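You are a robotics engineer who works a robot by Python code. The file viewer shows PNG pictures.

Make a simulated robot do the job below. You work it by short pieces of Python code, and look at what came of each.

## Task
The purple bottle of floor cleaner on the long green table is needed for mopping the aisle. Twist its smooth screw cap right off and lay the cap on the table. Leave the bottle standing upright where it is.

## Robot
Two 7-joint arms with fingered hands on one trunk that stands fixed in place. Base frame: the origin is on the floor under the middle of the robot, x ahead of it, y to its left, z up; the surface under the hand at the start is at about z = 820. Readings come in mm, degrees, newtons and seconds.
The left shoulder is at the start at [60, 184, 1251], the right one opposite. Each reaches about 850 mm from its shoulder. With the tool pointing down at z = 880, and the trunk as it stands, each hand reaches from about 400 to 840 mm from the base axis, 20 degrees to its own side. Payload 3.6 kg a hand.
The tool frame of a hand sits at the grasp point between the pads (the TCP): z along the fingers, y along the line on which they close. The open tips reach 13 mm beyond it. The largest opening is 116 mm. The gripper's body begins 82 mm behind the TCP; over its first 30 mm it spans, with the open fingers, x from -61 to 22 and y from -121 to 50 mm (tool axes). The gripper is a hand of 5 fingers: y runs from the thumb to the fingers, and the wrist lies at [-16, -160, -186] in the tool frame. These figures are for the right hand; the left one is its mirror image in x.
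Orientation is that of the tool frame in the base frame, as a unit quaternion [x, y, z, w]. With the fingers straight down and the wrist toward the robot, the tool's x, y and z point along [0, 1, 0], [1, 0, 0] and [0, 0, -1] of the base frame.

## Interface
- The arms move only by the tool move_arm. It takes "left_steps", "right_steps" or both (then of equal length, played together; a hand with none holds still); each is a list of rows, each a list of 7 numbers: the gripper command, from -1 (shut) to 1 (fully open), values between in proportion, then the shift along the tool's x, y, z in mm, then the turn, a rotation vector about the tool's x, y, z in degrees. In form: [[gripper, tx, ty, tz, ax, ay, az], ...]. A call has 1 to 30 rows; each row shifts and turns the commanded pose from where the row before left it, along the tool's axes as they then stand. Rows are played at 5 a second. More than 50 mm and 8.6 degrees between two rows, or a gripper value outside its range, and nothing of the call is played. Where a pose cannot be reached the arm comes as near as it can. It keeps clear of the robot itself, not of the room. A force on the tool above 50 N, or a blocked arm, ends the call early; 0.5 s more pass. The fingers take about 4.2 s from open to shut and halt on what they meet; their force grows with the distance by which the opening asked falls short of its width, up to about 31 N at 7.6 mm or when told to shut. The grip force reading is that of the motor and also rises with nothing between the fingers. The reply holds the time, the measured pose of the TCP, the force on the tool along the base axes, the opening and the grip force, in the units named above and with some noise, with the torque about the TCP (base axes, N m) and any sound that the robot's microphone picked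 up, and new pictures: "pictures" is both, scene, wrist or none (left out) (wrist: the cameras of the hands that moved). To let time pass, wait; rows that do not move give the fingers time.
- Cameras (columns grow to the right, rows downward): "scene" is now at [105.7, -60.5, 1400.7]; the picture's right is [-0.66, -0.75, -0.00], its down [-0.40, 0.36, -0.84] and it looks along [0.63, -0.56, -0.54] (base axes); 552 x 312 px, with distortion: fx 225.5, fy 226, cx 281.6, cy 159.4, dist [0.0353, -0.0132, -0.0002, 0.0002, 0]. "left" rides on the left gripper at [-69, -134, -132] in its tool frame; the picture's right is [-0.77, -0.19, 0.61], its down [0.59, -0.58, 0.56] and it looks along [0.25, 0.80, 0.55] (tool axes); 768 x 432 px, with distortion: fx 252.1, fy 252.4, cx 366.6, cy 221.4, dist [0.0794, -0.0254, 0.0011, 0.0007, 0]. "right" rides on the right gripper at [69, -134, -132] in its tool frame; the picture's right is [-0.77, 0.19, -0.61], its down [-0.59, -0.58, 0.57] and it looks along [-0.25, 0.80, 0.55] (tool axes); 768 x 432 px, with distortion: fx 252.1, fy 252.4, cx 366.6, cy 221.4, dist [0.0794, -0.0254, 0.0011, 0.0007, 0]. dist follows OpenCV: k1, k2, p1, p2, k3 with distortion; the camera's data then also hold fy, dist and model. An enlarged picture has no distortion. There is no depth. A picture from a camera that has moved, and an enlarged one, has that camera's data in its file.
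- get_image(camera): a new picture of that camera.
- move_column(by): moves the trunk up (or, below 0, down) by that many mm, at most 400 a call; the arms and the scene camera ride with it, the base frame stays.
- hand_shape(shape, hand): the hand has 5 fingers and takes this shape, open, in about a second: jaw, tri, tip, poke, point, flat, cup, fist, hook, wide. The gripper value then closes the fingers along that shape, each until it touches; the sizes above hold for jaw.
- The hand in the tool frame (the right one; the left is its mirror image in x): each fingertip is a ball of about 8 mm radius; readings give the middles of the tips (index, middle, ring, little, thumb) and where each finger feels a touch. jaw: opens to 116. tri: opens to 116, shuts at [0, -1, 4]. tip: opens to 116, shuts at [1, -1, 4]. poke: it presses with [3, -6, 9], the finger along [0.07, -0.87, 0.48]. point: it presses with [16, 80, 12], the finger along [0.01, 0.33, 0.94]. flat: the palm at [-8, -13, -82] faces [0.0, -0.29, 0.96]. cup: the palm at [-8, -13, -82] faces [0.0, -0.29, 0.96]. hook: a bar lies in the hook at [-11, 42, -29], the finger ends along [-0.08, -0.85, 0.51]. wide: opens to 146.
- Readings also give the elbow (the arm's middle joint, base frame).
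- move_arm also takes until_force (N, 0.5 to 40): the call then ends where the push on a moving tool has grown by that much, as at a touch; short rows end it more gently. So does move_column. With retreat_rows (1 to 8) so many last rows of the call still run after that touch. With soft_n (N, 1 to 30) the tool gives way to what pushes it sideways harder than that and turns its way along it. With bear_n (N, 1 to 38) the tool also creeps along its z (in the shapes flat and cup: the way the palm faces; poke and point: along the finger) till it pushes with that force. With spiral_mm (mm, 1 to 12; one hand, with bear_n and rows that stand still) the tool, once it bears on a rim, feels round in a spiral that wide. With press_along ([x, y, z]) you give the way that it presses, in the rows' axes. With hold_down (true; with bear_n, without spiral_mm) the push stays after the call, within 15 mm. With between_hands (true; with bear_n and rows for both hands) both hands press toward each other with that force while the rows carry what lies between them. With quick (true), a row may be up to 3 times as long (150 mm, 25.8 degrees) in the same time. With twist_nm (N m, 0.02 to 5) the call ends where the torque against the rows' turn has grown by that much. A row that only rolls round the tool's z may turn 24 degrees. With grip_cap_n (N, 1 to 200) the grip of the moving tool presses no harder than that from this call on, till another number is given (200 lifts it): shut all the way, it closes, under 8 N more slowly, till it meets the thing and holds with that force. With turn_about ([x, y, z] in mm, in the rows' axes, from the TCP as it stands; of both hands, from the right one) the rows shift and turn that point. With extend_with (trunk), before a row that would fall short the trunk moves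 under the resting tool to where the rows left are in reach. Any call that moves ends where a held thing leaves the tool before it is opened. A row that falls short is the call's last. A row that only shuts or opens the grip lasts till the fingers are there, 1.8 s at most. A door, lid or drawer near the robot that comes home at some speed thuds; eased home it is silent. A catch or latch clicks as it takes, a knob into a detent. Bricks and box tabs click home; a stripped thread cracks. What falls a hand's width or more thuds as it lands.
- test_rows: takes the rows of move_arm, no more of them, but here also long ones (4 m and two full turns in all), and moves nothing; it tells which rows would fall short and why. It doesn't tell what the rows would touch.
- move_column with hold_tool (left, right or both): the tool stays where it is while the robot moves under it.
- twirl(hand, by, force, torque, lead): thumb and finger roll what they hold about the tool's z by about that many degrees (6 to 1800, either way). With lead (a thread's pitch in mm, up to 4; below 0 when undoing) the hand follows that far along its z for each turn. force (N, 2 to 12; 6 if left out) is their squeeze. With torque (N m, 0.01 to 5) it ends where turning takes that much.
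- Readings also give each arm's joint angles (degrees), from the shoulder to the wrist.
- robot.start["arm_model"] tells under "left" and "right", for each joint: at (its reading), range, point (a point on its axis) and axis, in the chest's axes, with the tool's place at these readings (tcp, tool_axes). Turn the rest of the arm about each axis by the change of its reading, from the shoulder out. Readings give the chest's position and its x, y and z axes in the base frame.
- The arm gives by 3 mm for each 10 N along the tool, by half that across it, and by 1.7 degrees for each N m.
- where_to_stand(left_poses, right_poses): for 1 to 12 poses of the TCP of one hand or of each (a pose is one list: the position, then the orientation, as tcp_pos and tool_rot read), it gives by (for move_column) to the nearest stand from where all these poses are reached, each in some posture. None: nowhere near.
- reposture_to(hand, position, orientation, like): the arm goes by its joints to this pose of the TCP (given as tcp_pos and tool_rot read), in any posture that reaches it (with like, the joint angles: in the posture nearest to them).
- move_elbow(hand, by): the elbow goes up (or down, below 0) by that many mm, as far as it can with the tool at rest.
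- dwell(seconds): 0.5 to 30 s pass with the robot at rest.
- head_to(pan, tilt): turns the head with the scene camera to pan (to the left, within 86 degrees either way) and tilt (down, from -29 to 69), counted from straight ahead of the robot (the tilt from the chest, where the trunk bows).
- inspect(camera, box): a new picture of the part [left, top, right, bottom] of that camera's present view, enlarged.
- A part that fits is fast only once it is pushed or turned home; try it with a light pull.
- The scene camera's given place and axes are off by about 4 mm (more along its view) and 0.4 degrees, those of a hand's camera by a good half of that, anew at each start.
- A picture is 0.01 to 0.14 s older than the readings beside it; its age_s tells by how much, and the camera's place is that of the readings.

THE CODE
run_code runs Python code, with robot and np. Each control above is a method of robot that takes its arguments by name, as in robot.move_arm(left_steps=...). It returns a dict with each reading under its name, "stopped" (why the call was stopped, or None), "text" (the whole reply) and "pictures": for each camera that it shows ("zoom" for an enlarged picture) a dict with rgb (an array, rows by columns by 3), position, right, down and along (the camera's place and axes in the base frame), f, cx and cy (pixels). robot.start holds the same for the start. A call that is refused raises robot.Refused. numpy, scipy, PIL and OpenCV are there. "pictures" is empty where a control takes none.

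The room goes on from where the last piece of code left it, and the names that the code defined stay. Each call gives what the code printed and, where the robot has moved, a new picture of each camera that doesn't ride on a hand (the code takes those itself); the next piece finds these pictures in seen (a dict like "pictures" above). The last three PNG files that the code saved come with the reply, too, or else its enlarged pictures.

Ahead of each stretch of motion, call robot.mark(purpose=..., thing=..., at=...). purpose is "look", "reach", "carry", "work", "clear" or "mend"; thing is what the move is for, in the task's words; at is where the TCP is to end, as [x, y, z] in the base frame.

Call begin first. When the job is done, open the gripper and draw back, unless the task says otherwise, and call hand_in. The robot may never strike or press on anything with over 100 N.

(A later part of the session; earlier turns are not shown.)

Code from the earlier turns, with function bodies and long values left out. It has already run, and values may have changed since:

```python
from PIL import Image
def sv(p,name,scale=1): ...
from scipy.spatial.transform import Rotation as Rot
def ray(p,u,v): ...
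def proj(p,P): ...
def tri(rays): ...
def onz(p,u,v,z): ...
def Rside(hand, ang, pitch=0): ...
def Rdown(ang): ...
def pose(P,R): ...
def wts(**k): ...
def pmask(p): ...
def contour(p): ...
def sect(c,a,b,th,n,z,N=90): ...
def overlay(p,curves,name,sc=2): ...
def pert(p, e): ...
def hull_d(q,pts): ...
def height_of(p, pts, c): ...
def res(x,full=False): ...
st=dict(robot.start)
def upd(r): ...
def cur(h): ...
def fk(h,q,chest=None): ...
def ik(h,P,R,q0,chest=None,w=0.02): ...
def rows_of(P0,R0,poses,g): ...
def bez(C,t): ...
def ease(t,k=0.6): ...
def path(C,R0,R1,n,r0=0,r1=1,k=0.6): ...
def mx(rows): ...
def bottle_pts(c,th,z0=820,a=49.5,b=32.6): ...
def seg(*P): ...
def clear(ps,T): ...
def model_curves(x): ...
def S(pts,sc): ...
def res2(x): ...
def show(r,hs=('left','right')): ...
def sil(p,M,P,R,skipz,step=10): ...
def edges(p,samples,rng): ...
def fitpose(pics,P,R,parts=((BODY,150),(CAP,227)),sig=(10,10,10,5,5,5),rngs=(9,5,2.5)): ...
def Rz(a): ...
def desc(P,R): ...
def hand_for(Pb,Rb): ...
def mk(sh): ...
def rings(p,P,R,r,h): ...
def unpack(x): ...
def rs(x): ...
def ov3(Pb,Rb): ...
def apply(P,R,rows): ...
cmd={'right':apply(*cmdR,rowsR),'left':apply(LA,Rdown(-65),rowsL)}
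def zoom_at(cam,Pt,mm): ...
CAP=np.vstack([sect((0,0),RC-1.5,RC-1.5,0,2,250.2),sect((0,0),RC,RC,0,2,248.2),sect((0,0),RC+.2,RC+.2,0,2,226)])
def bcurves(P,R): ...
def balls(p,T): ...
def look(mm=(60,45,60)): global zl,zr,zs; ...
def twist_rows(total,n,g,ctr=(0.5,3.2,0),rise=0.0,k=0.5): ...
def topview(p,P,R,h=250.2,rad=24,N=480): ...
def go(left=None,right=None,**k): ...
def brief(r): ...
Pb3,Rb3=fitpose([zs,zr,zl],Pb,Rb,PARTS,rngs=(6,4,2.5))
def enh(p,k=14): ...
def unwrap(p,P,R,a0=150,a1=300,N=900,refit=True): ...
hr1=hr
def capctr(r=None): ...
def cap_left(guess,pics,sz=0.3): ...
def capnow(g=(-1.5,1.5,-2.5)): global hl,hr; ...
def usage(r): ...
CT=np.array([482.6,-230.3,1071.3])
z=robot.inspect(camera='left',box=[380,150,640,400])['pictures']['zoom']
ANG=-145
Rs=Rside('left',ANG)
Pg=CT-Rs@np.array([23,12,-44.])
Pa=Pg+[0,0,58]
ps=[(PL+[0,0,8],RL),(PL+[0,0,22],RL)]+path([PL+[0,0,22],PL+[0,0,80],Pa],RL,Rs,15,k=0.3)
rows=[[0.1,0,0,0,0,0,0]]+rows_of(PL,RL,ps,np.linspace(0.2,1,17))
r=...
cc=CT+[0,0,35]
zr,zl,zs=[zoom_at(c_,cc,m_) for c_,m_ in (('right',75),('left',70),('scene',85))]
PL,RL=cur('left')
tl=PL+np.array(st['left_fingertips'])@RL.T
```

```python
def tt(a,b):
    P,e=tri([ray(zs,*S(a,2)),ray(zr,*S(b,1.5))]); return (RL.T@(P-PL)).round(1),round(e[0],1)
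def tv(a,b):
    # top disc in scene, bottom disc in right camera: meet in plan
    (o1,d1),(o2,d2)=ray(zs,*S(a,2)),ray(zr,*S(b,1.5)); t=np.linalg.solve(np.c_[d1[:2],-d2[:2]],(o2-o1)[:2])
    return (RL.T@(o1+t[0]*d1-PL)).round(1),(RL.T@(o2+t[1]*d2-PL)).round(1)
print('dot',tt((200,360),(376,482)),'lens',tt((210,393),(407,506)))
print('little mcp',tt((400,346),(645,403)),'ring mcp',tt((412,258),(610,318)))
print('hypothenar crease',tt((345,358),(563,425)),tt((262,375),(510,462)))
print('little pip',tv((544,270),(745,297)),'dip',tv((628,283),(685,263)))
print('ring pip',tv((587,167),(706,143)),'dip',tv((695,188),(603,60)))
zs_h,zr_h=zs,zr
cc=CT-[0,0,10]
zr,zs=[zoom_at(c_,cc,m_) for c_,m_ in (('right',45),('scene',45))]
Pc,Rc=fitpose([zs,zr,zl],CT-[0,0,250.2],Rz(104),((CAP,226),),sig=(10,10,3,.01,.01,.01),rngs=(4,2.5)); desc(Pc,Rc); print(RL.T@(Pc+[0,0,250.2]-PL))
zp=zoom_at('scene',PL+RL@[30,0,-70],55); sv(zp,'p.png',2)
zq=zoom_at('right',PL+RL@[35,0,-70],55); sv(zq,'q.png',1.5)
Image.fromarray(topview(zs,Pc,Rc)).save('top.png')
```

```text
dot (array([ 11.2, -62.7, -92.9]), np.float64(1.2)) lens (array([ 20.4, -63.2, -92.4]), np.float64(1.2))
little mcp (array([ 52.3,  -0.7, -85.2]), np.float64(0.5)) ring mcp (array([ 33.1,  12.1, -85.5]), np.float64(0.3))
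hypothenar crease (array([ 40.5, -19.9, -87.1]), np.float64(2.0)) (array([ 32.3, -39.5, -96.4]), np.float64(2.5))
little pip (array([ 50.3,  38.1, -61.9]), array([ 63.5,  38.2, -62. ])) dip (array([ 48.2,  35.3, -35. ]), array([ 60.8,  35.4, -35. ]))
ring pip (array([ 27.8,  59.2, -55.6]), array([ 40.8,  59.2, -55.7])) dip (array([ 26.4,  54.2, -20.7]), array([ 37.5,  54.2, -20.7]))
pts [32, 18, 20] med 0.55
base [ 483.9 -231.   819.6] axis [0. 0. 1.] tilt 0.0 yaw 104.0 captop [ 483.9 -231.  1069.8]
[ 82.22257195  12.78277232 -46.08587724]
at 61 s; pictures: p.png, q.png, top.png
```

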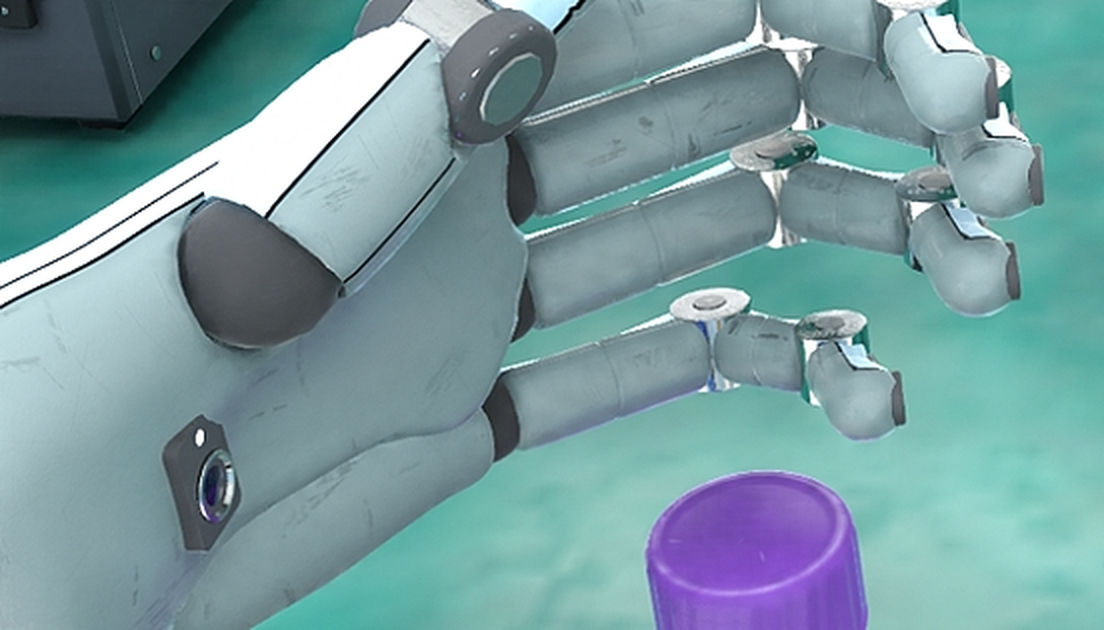

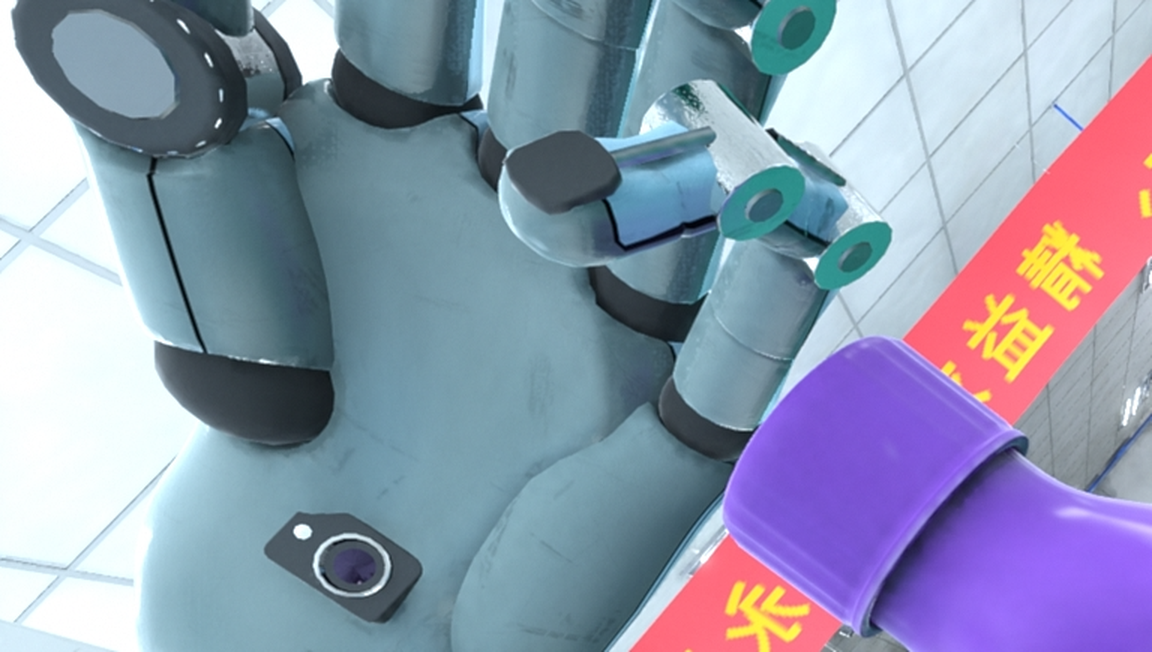

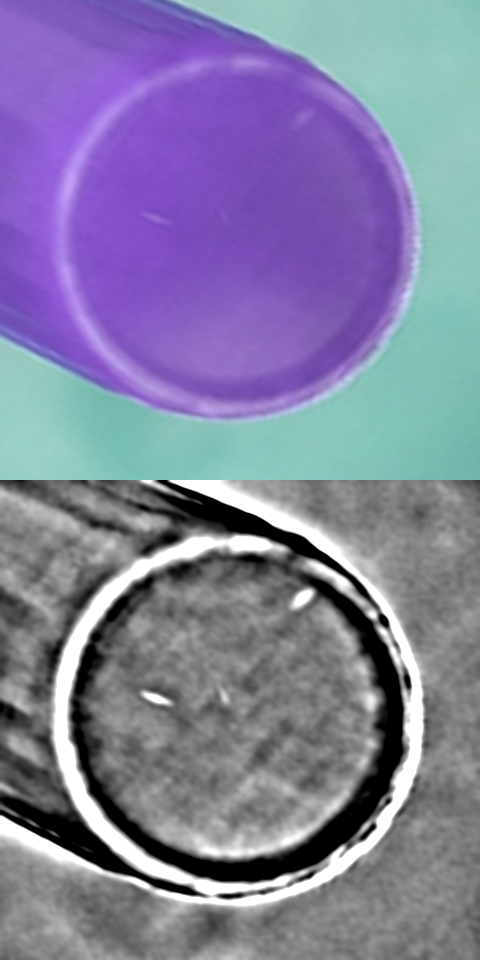

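```python
CT=np.array([483.9,-231.,1070.2])
PL,RL=cmd['left']
Pg1=CT-RL@np.array([23.5,-20,-55.])
ps=path([PL,Pg1+[0,0,40],Pg1],RL,RL,7)
robot.mark(purpose='reach',thing='screw cap',at=[float(v) for v in CT-RL@np.array([23.5,-19,-66.])])
r=go(left=rows_of(PL,RL,ps,1)); brief(r)
if r['stopped'] is None:
    r=go(left=[[1,0,-0.15,1.5,0,0,0]]*10,until_force=1.5); brief(r)
PL,RL=cur('left'); print(RL.T@(CT-PL))
def look2():
    global zr,zs
    zr,zs=[zoom_at(c_,cc,m_) for c_,m_ in (('right',50),('scene',55))]
    for p,nm,sc in ((zr,'o1.png',1.5),(zs,'o3.png',2)): overlay(p,bcurves(CT-[0,0,250.2],Rz(104))[2:],nm,sc)
look2()
```

```text
stopped None clock 62.9 []
left [ 448.9 -279.1 1094.5] cmd [ 450.3 -278.9 1093.7] hd -55.4 roterr [-0.   0.3 -0.4] F [-0.3, -0.8, -0.7] T [-0.02, 0.0, -0.01] gap 40.0 0.1
   tips [[-7.5, 34.3, -10.9], [11.2, 39.7, -3.0], [29.4, 32.2, -7.3], [49.1, 16.2, -24.5], [-49.5, 44.0, -55.9]] 
   touch None
right [ 476.1 -221.   947.2] cmd [ 476.  -220.5  944.5] hd 1.6 roterr [ 0.8  0.1 -0.1] F [-1.2, 0.1, 8.4] T [0.11, -0.09, -0.01] gap 63.2 31.2
   tips [[10.1, 41.1, 4.6], [-10.2, 42.1, 4.9], [-27.9, 42.8, 0.1], [-42.3, 44.8, -17.9], [0.1, -34.1, 5.7]] 
   touch [[9.9, 37.4, 4.0], [-9.1, 36.7, 3.3], [-27.1, 37.8, -2.4], [-42.8, 41.0, -21.9], [2.1, -21.1, -14.4]]
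stopped stopped in row 9 (left hand): the force on the tool changed by as much as was asked; the commanded pose now lies on the row's line, as far along as the tool got clock 65.2 []
left [ 440.5 -285.8 1093.2] cmd [ 440.5 -285.8 1093.2] hd -55.4 roterr [0. 0. 0.] F [0.3, 1.0, 0.0] T [0.02, -0.01, -0.01] gap 40.0 0.0
   tips [[-7.5, 34.3, -10.9], [11.2, 39.7, -3.0], [29.4, 32.2, -7.3], [49.1, 16.2, -24.5], [-49.5, 44.0, -55.9]] 
   touch None
right [ 476.1 -221.1  947.5] cmd [ 476.1 -221.1  947.5] hd 1.5 roterr [0. 0. 0.] F [-0.5, -0.2, 2.9] T [0.09, -0.03, -0.02] gap 63.2 31.2
   tips [[8.9, 41.2, 5.9], [-10.2, 42.1, 4.9], [-27.9, 42.8, 0.1], [-43.4, 45.3, -18.1], [0.1, -34.1, 5.7]] 
   touch [[9.6, 36.5, 3.8], [-9.8, 36.9, 2.3], [-27.9, 38.3, -2.6], [-42.6, 39.9, -22.3], [2.0, -20.5, -13.2]]
[ 23.00350563 -20.30381137 -66.889416  ]
at 65 s; pictures: scene, o1.png, o3.png
```

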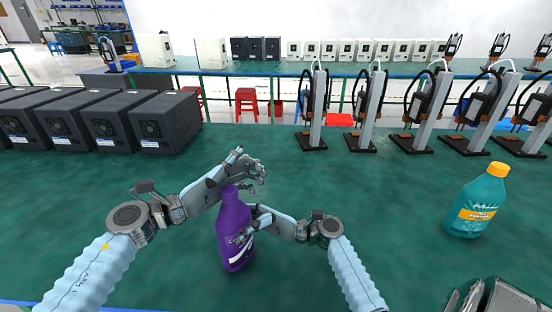

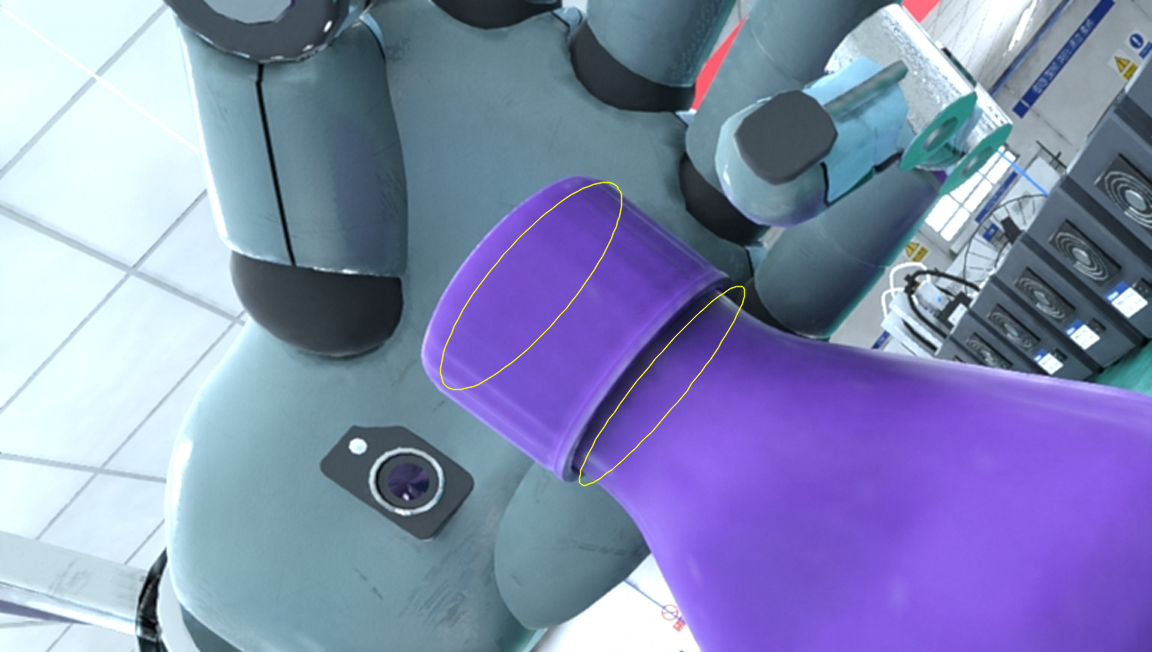

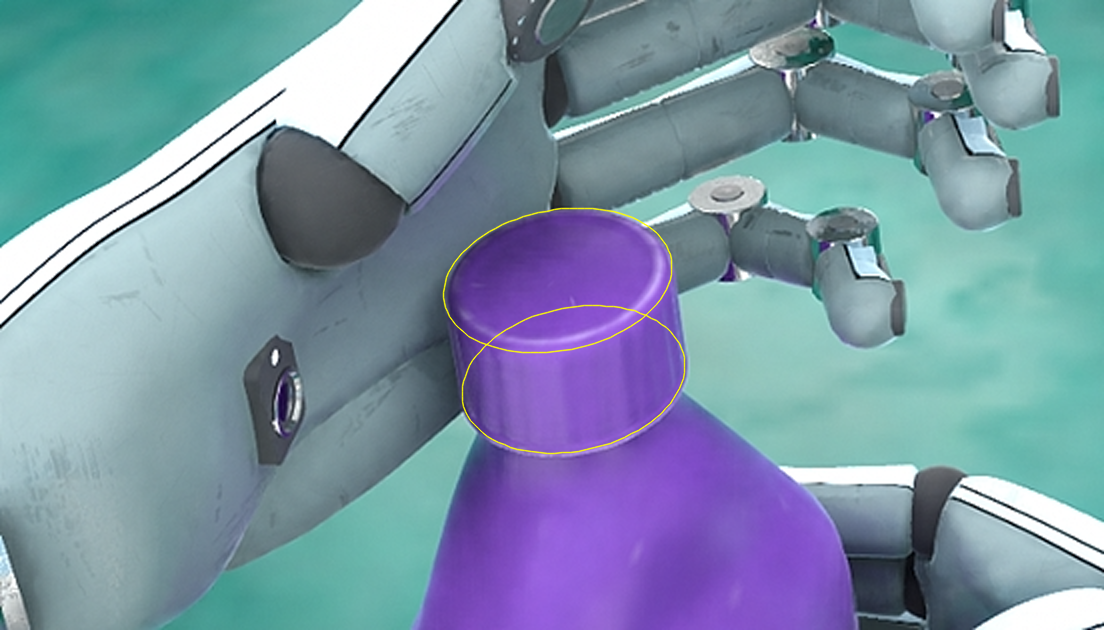

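```python
r=go(left=[[0.6,0,-1,0.3,0,0,0],[0.3,0,-1,0.2,0,0,0]]+[[-1,0,0,0,0,0,0]]*4,right=[[-1,-1.3,0,0,0,0,0]]*2+[[-1,0,0,0,0,0,0]]*4); brief(r)
PL,RL=cur('left'); print(RL.T@(CT-PL))
look2()
```

```text
stopped None clock 70.7 []
left [ 439.3 -284.1 1092.7] cmd [ 439.  -284.4 1093.2] hd -55.6 roterr [-0.2 -0.1 -0.3] F [2.5, -2.4, -0.4] T [-0.01, -0.06, -0.12] gap 6.3 30.9
   tips [[-8.0, -12.9, -55.3], [11.2, -12.2, -54.4], [27.6, -17.7, -42.5], [46.7, -12.3, -43.9], [-40.3, 47.1, -57.8]] 
   touch [None, None, [27.8, -18.0, -48.9], [45.8, -12.7, -49.0], None]
right [ 476.2 -220.7  947.4] cmd [ 476.2 -221.1  944.9] hd 1.6 roterr [-0.1 -0.1  0.1] F [-2.4, -0.6, 6.8] T [0.05, 0.01, -0.03] gap 63.4 30.8
   tips [[8.9, 41.2, 5.9], [-10.2, 41.1, 5.3], [-27.9, 42.8, 0.1], [-42.8, 44.7, -18.1], [0.1, -34.1, 5.7]] 
   touch [[10.3, 36.5, 4.0], [-9.8, 36.8, 3.1], [-27.7, 37.2, -1.3], [-43.8, 39.4, -21.1], [1.3, -20.9, -14.1]]
[ 22.41752405 -18.62505223 -66.82501063]
at 71 s; pictures: scene, o1.png, o3.png
```

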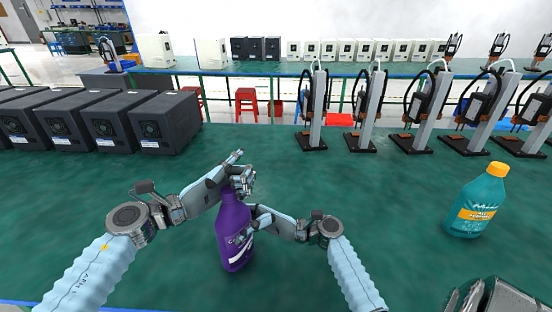

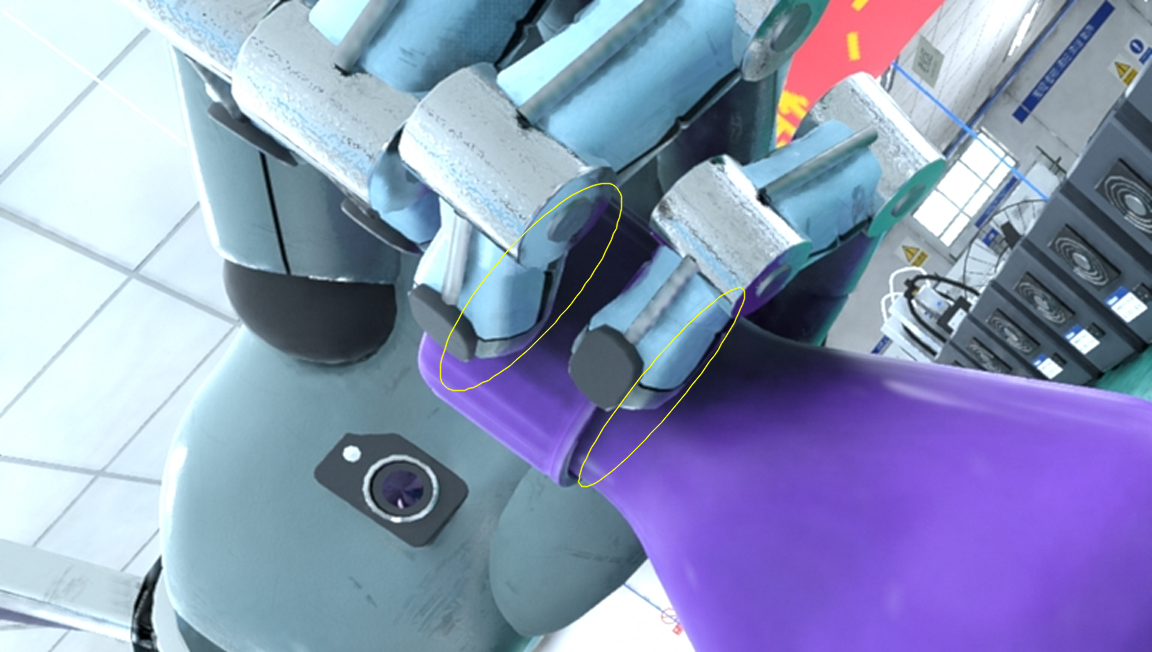

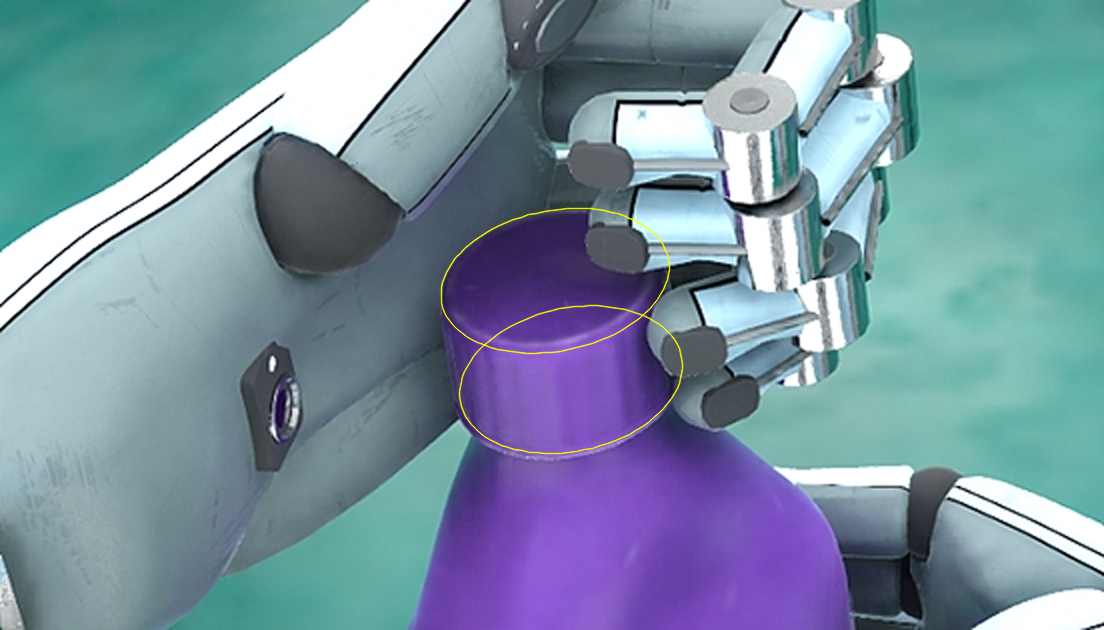

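```python
CH=np.array([35,-18.5,-67.8])
def hook_rows(total,n,g=-1,rise=0.0,k=0.0):
    out=[]
    for i in range(n):
        f=ease((i+1)/n,k)-ease(i/n,k); a=-total*f
        t=CH-Rot.from_rotvec([np.radians(a),0,0]).apply(CH); out.append([g,float(-rise*f),float(t[1]),float(t[2]),float(a),0,0])
    return out
def tq(r):
    o=[]
    for h in ('left','right'):
        P,R=cur(h); o.append((np.array(r[h+'_ft_torque'])+np.cross((P-CT)/1000,r[h+'_ft_force']))[2])
    P,R=cur('left')
    print('hd %.1f T %.2f (R %.2f)'%(np.degrees(np.arctan2(R[1,1],R[0,1])),-o[0],o[1]),'F tool',(R.T@r['left_ft_force']).round(1),'cap',(R.T@(CT-P)).round(1),'touch',r.get('left_touch'),r['stopped'],'Rtcp',r['right_tcp_pos'])
    return -o[0]
robot.mark(purpose='work',thing='screw cap',at=[float(v) for v in CT+Rz(60)@(cur('left')[0]-CT)])
Tprev=0
for i,(a,k) in enumerate([(8,3),(4,2),(4,2),(4,2)]):
    r=go(left=hook_rows(a,k)); Tq=tq(r)
    if r['stopped'] or Tq>1.7 or (i>0 and Tq<Tprev-0.1) or np.linalg.norm(r['left_ft_force'])>12: break
    Tprev=max(Tq,Tprev)
brief(r); look2()
Image.fromarray(topview(zs,CT-[0,0,250.2],np.eye(3))).save('top.png')
```

```text
hd -47.8 T 0.12 (R 0.10) F tool [-1.2  2.8  0.1] cap [ 23.5 -17.6 -66.7] touch [None, None, [27.6, -19.9, -49.7], [45.8, -13.9, -50.3], None] None Rtcp [476.0, -219.8, 947.0]
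hd -43.8 T 0.14 (R 0.20) F tool [-1.8  4.   0.9] cap [ 23.7 -17.6 -66.9] touch [None, None, [27.9, -22.2, -51.2], [45.1, -15.8, -49.5], None] None Rtcp [475.9, -219.5, 947.1]
hd -40.4 T 0.26 (R 0.21) F tool [0.1 4.  0.2] cap [ 24.1 -16.5 -68.1] touch [None, None, [28.3, -22.8, -50.5], [46.0, -17.7, -50.8], None] None Rtcp [474.8, -219.7, 948.0]
hd -36.7 T 0.42 (R 0.27) F tool [-0.3  4.7  0.3] cap [ 23.1 -16.4 -67.6] touch [None, None, [28.8, -23.8, -52.4], [45.6, -20.1, -50.8], None] None Rtcp [474.6, -219.6, 948.0]
stopped None clock 74.5 []
left [ 456.7 -295.  1093.2] cmd [ 460.1 -296.7 1093.1] hd -36.7 roterr [-0.1 -0.2 -1.3] F [3.6, -3.1, 0.3] T [-0.05, -0.31, -0.73] gap 4.3 31.0
   tips [[-7.5, -20.9, -66.0], [10.5, -24.3, -69.2], [28.3, -25.1, -47.2], [45.8, -18.4, -46.9], [-40.3, 47.1, -57.8]] 
   touch [None, None, [28.8, -23.8, -52.4], [45.6, -20.1, -50.8], None]
right [ 474.6 -219.6  948. ] cmd [ 476.2 -221.1  944.9] hd 2.2 roterr [-0.1 -0.6  0.7] F [-2.5, 3.4, 9.5] T [0.01, -0.23, 0.27] gap 63.7 31.2
   tips [[8.9, 41.2, 5.9], [-9.0, 40.8, 5.3], [-28.1, 43.7, -0.1], [-43.2, 44.5, -19.1], [0.1, -34.1, 5.7]] 
   touch [[9.5, 36.0, 4.4], [-9.4, 35.5, 3.2], [-27.9, 38.5, -2.4], [-42.9, 39.9, -22.7], [1.5, -22.2, -14.5]]
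at 75 s; pictures: scene, o1.png, o3.png, top.png
```

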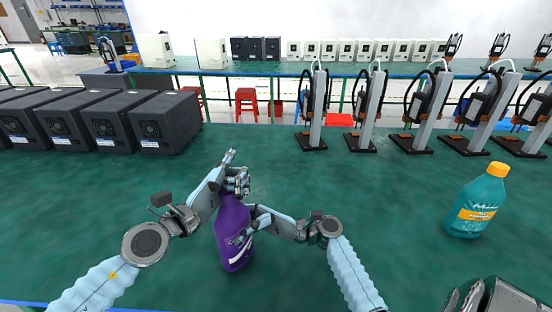

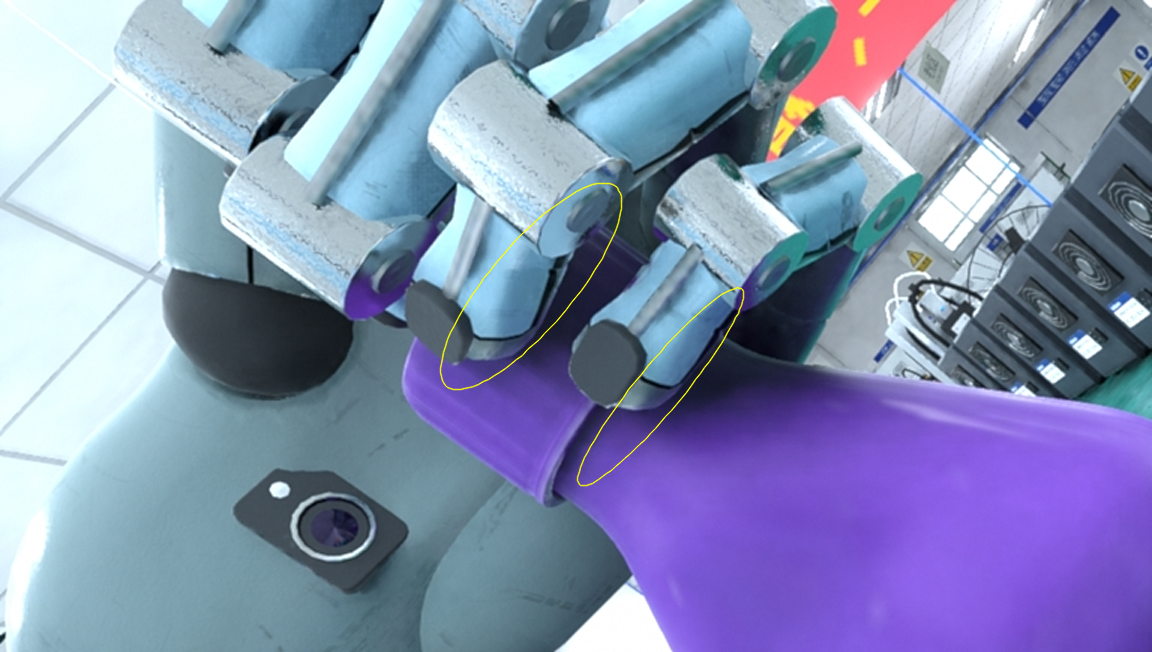

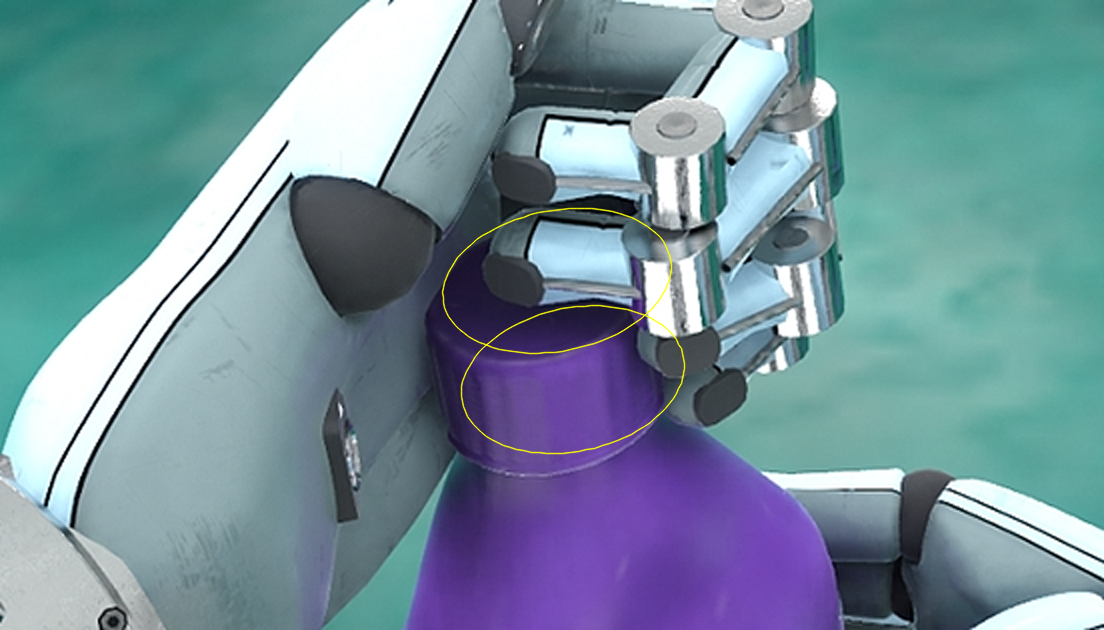

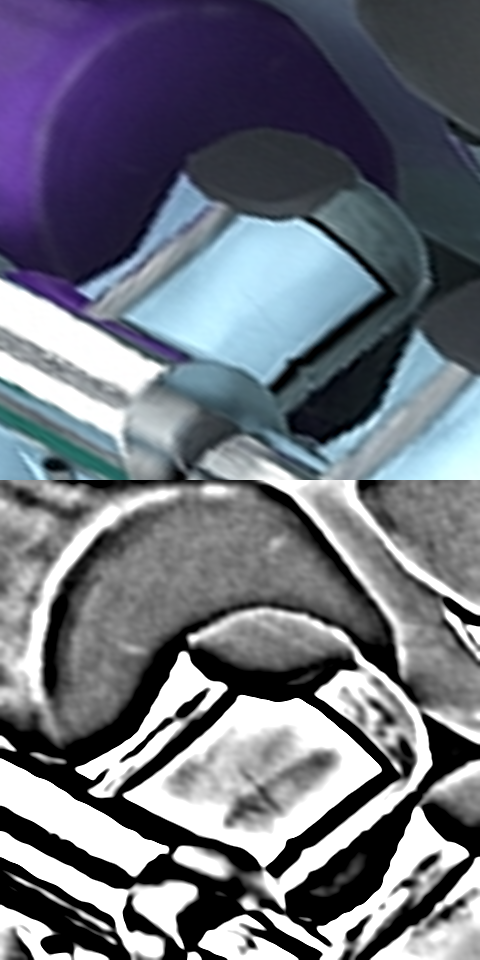

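```python
CH=np.array([35,-19,-69.])
Tprev=0.3
for i in range(5):
    r=go(left=hook_rows(5,2)); Tq=tq(r)
    if r['stopped'] or Tq>1.7 or (Tq<Tprev-0.15) or np.linalg.norm(r['left_ft_force'])>10: break
    Tprev=max(Tq,Tprev)
brief(r); look2()
Image.fromarray(topview(zs,CT-[2,-5,250.2],np.eye(3))).save('top.png')
```

```text
hd -31.7 T 0.42 (R 0.38) F tool [-1.3  4.7  1.1] cap [ 24.3 -17.6 -67. ] touch [None, None, [27.6, -25.4, -51.9], [44.6, -21.7, -51.4], None] None Rtcp [474.9, -219.7, 948.0]
hd -26.7 T 0.39 (R 0.34) F tool [-1.9  3.1  2.5] cap [ 24.1 -19.1 -67.4] touch [None, None, [27.4, -27.7, -52.6], [45.1, -21.1, -50.5], None] None Rtcp [475.7, -219.2, 947.5]
hd -21.6 T 0.46 (R 0.40) F tool [0.3 3.  1.6] cap [ 23.6 -18.7 -66.2] touch [None, None, [27.6, -27.5, -54.6], [44.8, -22.6, -51.9], None] None Rtcp [475.4, -218.9, 947.7]
hd -16.8 T 0.60 (R 0.49) F tool [-0.8  3.2  3.3] cap [ 23.7 -19.3 -66.8] touch [None, None, [28.2, -28.5, -54.1], [44.8, -22.8, -51.8], None] None Rtcp [475.6, -218.7, 947.7]
hd -11.9 T 0.59 (R 0.55) F tool [-0.3  3.5  2.7] cap [ 22.7 -19.6 -66.5] touch [None, None, [27.7, -30.5, -54.1], [44.9, -23.9, -51.8], None] None Rtcp [474.8, -217.4, 948.6]
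stopped None clock 78.8 []
left [ 489.3 -300.3 1092.4] cmd [ 490.8 -300.7 1093. ] hd -11.9 roterr [ 0.3 -0.3 -1.6] F [2.9, -3.4, 0.3] T [0.05, -0.23, -0.77] gap 2.1 30.8
   tips [[-7.5, -20.9, -66.0], [10.5, -24.3, -69.2], [27.9, -33.4, -50.5], [45.7, -25.0, -48.3], [-40.3, 47.1, -57.8]] 
   touch [None, None, [27.7, -30.5, -54.1], [44.9, -23.9, -51.8], None]
right [ 474.8 -217.4  948.6] cmd [ 476.2 -221.1  944.9] hd 2.8 roterr [-0.1 -0.5  1.3] F [-1.6, 4.4, 9.1] T [0.0, -0.13, 0.57] gap 64.3 30.8
   tips [[9.0, 39.9, 6.3], [-9.0, 40.8, 5.3], [-26.9, 41.8, -0.5], [-42.0, 45.0, -18.0], [0.1, -34.1, 5.7]] 
   touch [[9.1, 36.3, 4.4], [-8.9, 35.3, 3.6], [-28.1, 36.9, -2.7], [-42.3, 40.0, -22.5], [2.0, -22.5, -13.0]]
at 79 s; pictures: scene, o1.png, o3.png, top.png
```

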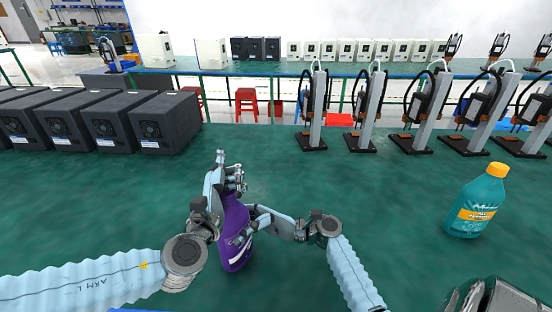

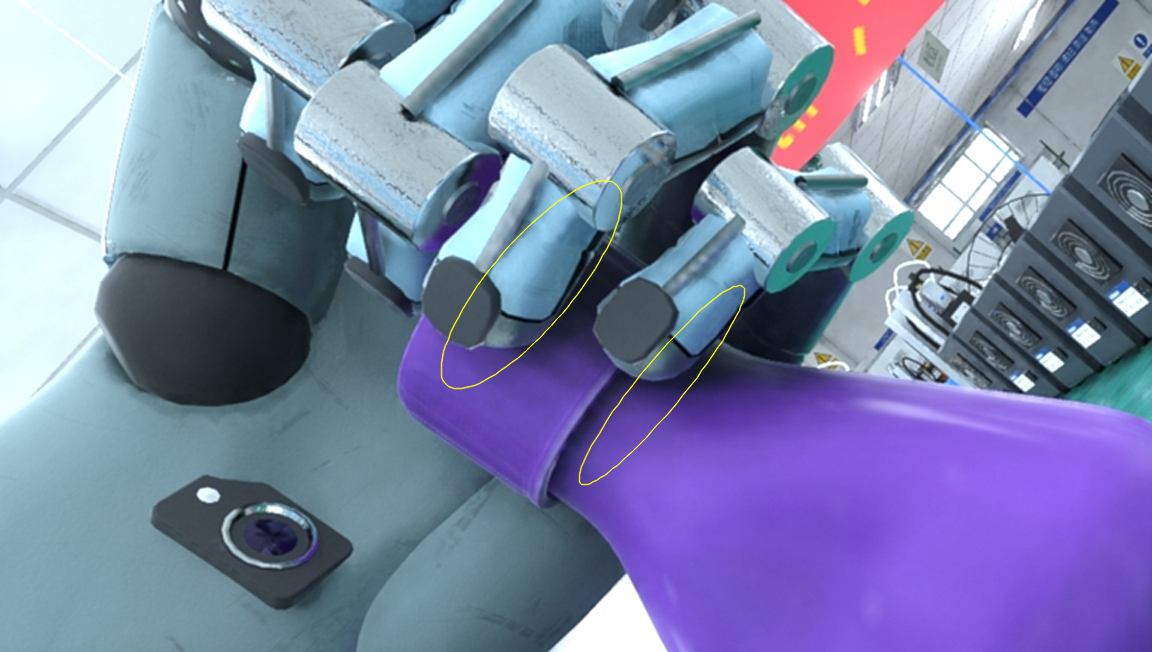

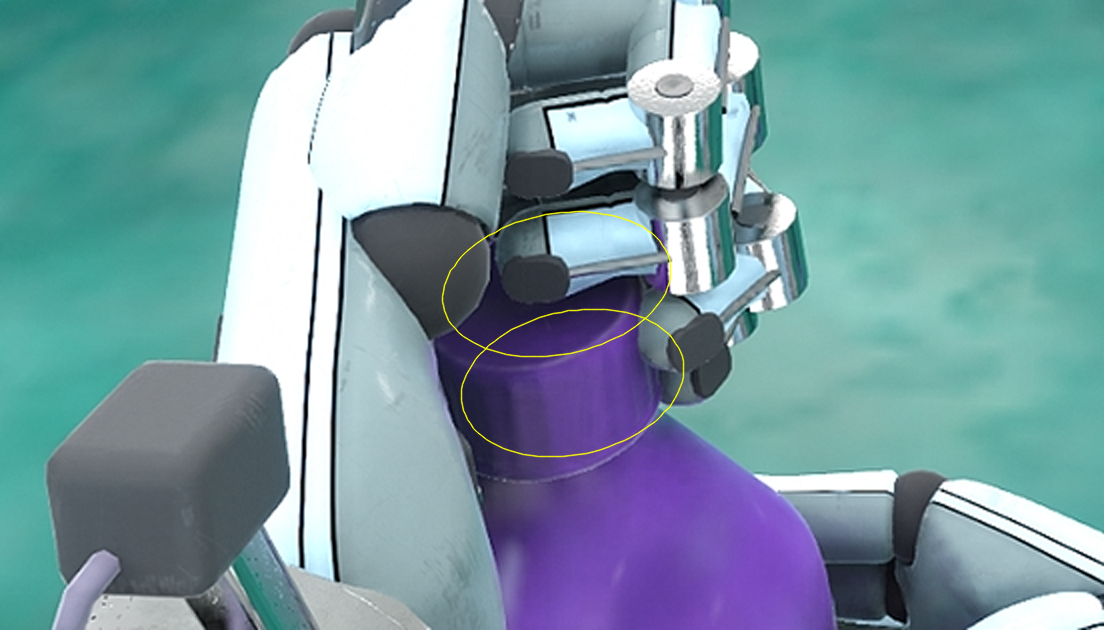

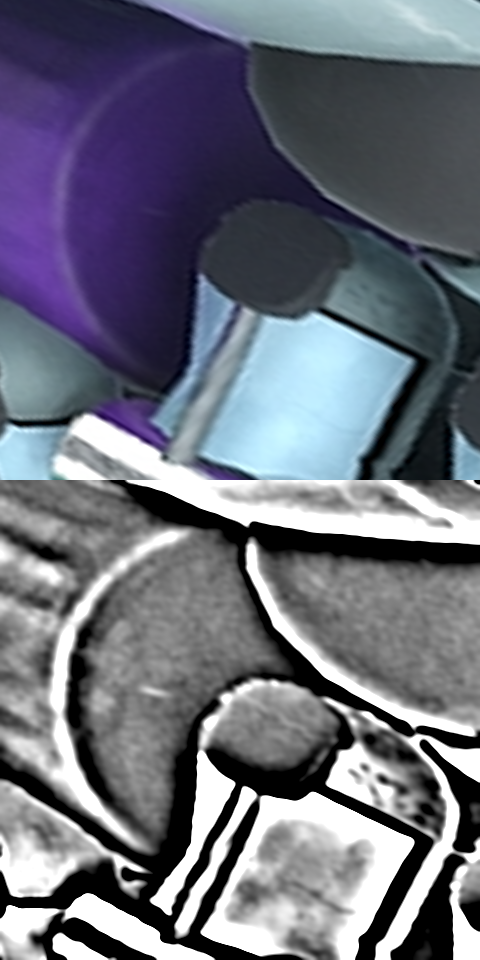

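```python
print(robot.test_rows(left_steps=hook_rows(40,16))['text'].split('\n')[0]); print(st['left_joint angles'])
Tprev=0.58
for i in range(3):
    rows=hook_rows(5,2)
    if not robot.test_rows(left_steps=rows)['text'].startswith('every'): print('limit'); break
    for rr in rows: rr[3]+=0.8; rr[2]-=0.4
    r=go(left=rows); Tq=tq(r)
    if r['stopped'] or Tq>1.7 or (Tq<Tprev-0.2) or np.linalg.norm(r['left_ft_force'])>10: break
    Tprev=max(Tq,Tprev)
brief(r); look2()
Image.fromarray(topview(zs,CT-[2,-2,250.2],np.eye(3))).save('top.png')
```

```text
every row is in reach
[84.7, 20.3, -94.3, 96.7, -32.4, -45.6, -151.0]
hd -7.1 T 0.64 (R 0.57) F tool [-0.7  3.5  2.7] cap [ 23.  -19.7 -67.4] touch [None, None, [27.9, -30.5, -54.9], [44.9, -23.6, -51.8], None] None Rtcp [474.7, -217.9, 948.6]
hd -1.4 T 0.40 (R 0.40) F tool [-2.   4.4  1. ] cap [ 22.3 -18.5 -68.7] touch [None, None, [27.0, -30.7, -55.3], [44.6, -23.9, -52.2], None] None Rtcp [474.8, -219.7, 948.5]
stopped None clock 80.4 []
left [ 500.7 -300.4 1091.7] cmd [ 501.1 -301.5 1092.9] hd -1.4 roterr [ 0.5 -0.2 -1. ] F [4.4, -1.1, 2.0] T [0.29, -0.27, -0.69] gap 2.0 30.5
   tips [[-7.5, -20.9, -66.0], [10.5, -24.3, -69.2], [27.9, -33.4, -50.5], [44.6, -24.9, -48.7], [-40.3, 47.1, -57.8]] 
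   touch [None, None, [27.0, -30.7, -55.3], [44.6, -23.9, -52.2], None]
right [ 474.8 -219.7  948.5] cmd [ 476.2 -221.1  944.9] hd 2.5 roterr [-0.  -0.5  0.9] F [-2.8, 2.4, 9.0] T [0.03, -0.2, 0.39] gap 64.4 30.6
   tips [[9.0, 39.9, 6.3], [-9.0, 40.8, 5.3], [-26.9, 41.8, -0.5], [-42.0, 45.0, -18.0], [-0.4, -33.9, 6.1]] 
   touch [[8.5, 35.7, 6.1], [-9.1, 36.5, 3.1], [-28.3, 37.3, -2.1], [-43.2, 40.1, -21.9], [2.2, -22.3, -12.8]]
at 80 s; pictures: scene, o1.png, o3.png, top.png
```

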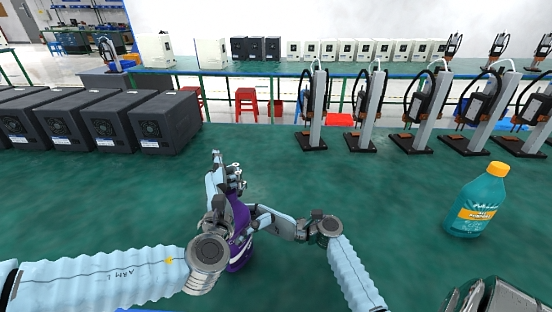

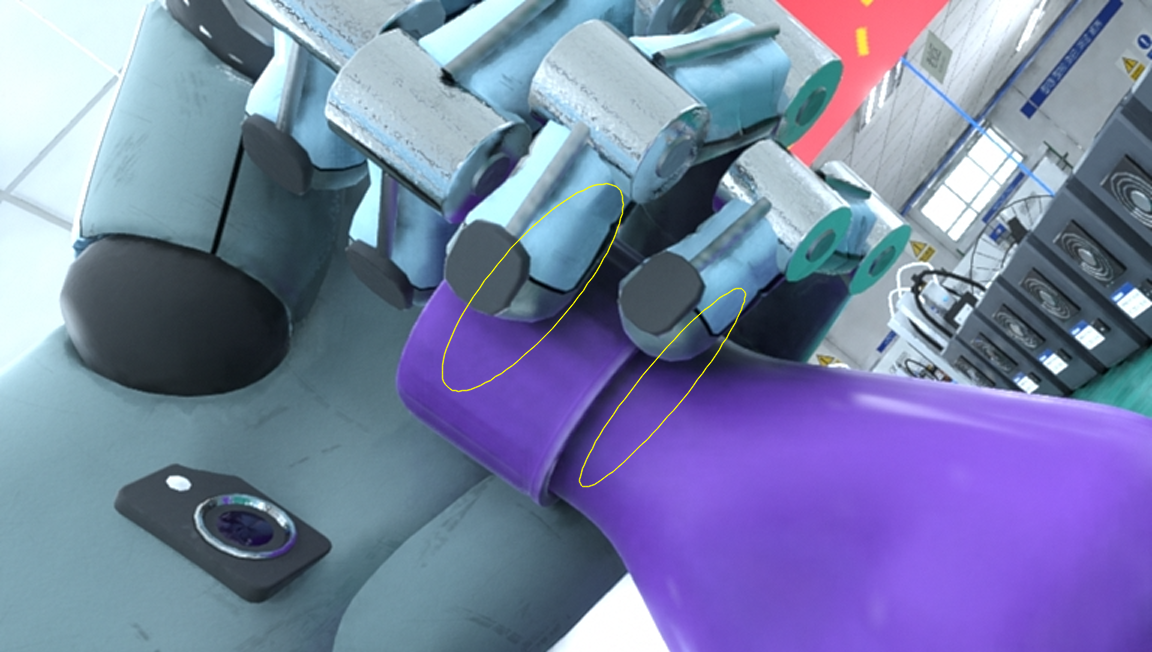

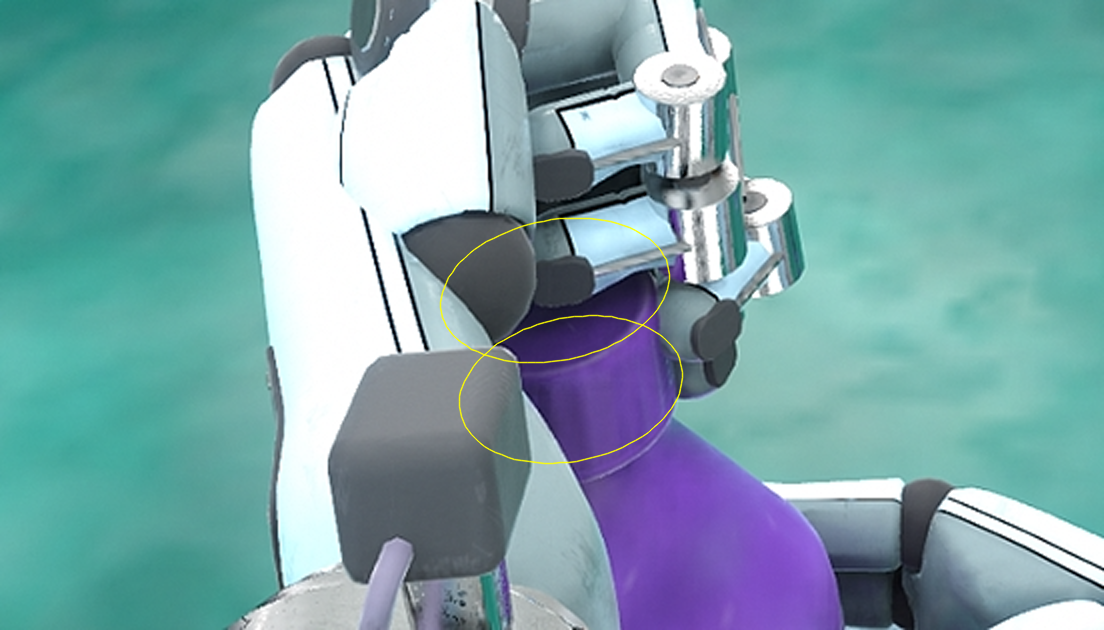

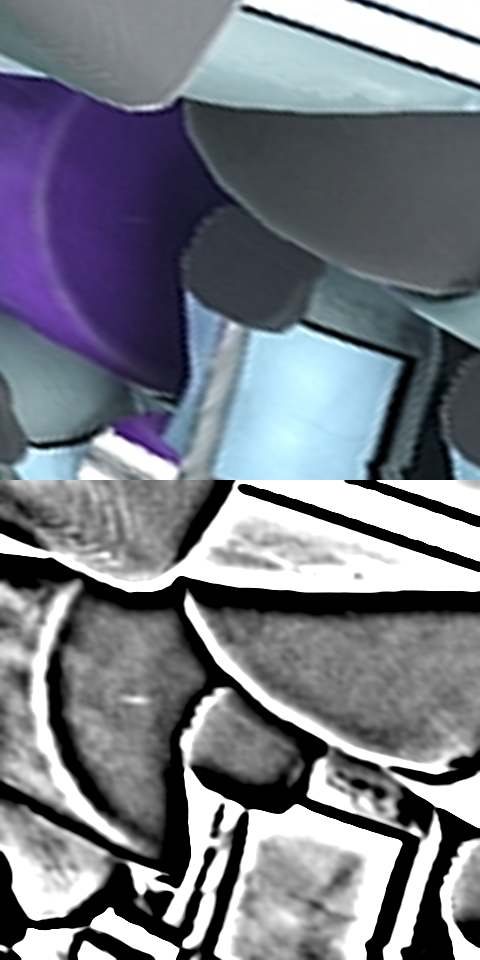

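```python
print(robot.test_rows(left_steps=hook_rows(60,15))['text'].split('\n')[0])
rows=hook_rows(30,7,rise=0.3,k=0.4)
for rr in rows: rr[2]-=0.2
print(robot.test_rows(left_steps=rows)['text'].split('\n')[0])
r=go(left=rows); Tq=tq(r)
brief(r); print(st['left_joint angles']); look2()
hr=zoom_at('right',cc,26)
Image.fromarray(np.vstack([unwrap(hr1,Pb3,Rb3),unwrap(hr,Pb3,Rb3)])).save('u.png')
```

```text
left hand would fall short: row 15 (row 15: the arm would meet the robot's body; short by 5.0 mm and 4.0 degrees; no clear posture reaches the last pose from here; it does with the tool turned by [0.0, 0.0, -15.0] degrees about the base axes; with extend_with the robot looks for a place from which the rows are in reach)
every row is in reach
hd 29.1 T 0.08 (R 0.14) F tool [-1.3  4.9  3.4] cap [ 22.9 -18.6 -68.5] touch [None, None, [27.1, -29.5, -54.9], [44.7, -23.7, -52.2], None] None Rtcp [474.5, -220.0, 948.3]
stopped None clock 82.2 []
left [ 533.6 -281.9 1092.5] cmd [ 531.8 -283.3 1093.1] hd 29.1 roterr [ 0.3 -0.  -0.5] F [5.9, -0.6, 1.3] T [0.22, -0.12, -0.35] gap 2.1 31.1
   tips [[-7.5, -20.9, -66.0], [10.5, -24.3, -69.2], [26.9, -32.4, -51.0], [44.6, -24.2, -47.5], [-40.3, 47.1, -57.8]] 
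   touch [None, None, [27.1, -29.5, -54.9], [44.7, -23.7, -52.2], None]
right [ 474.5 -220.   948.3] cmd [ 476.2 -221.1  944.9] hd 1.7 roterr [ 0.1 -0.5  0.2] F [-7.0, 0.2, 8.5] T [0.02, -0.15, 0.06] gap 64.4 31.1
   tips [[9.0, 39.9, 6.3], [-9.1, 40.2, 5.1], [-26.9, 41.8, -0.5], [-42.0, 44.0, -17.2], [-2.0, -35.2, 6.4]] 
   touch [[9.0, 34.8, 5.2], [-8.8, 35.8, 3.3], [-28.7, 37.5, -1.4], [-42.8, 40.3, -21.5], [2.2, -23.1, -14.2]]
[89.6, -0.6, -94.2, 85.2, -7.1, -92.2, -160.6]
at 82 s; pictures: scene, o1.png, o3.png, u.png
```

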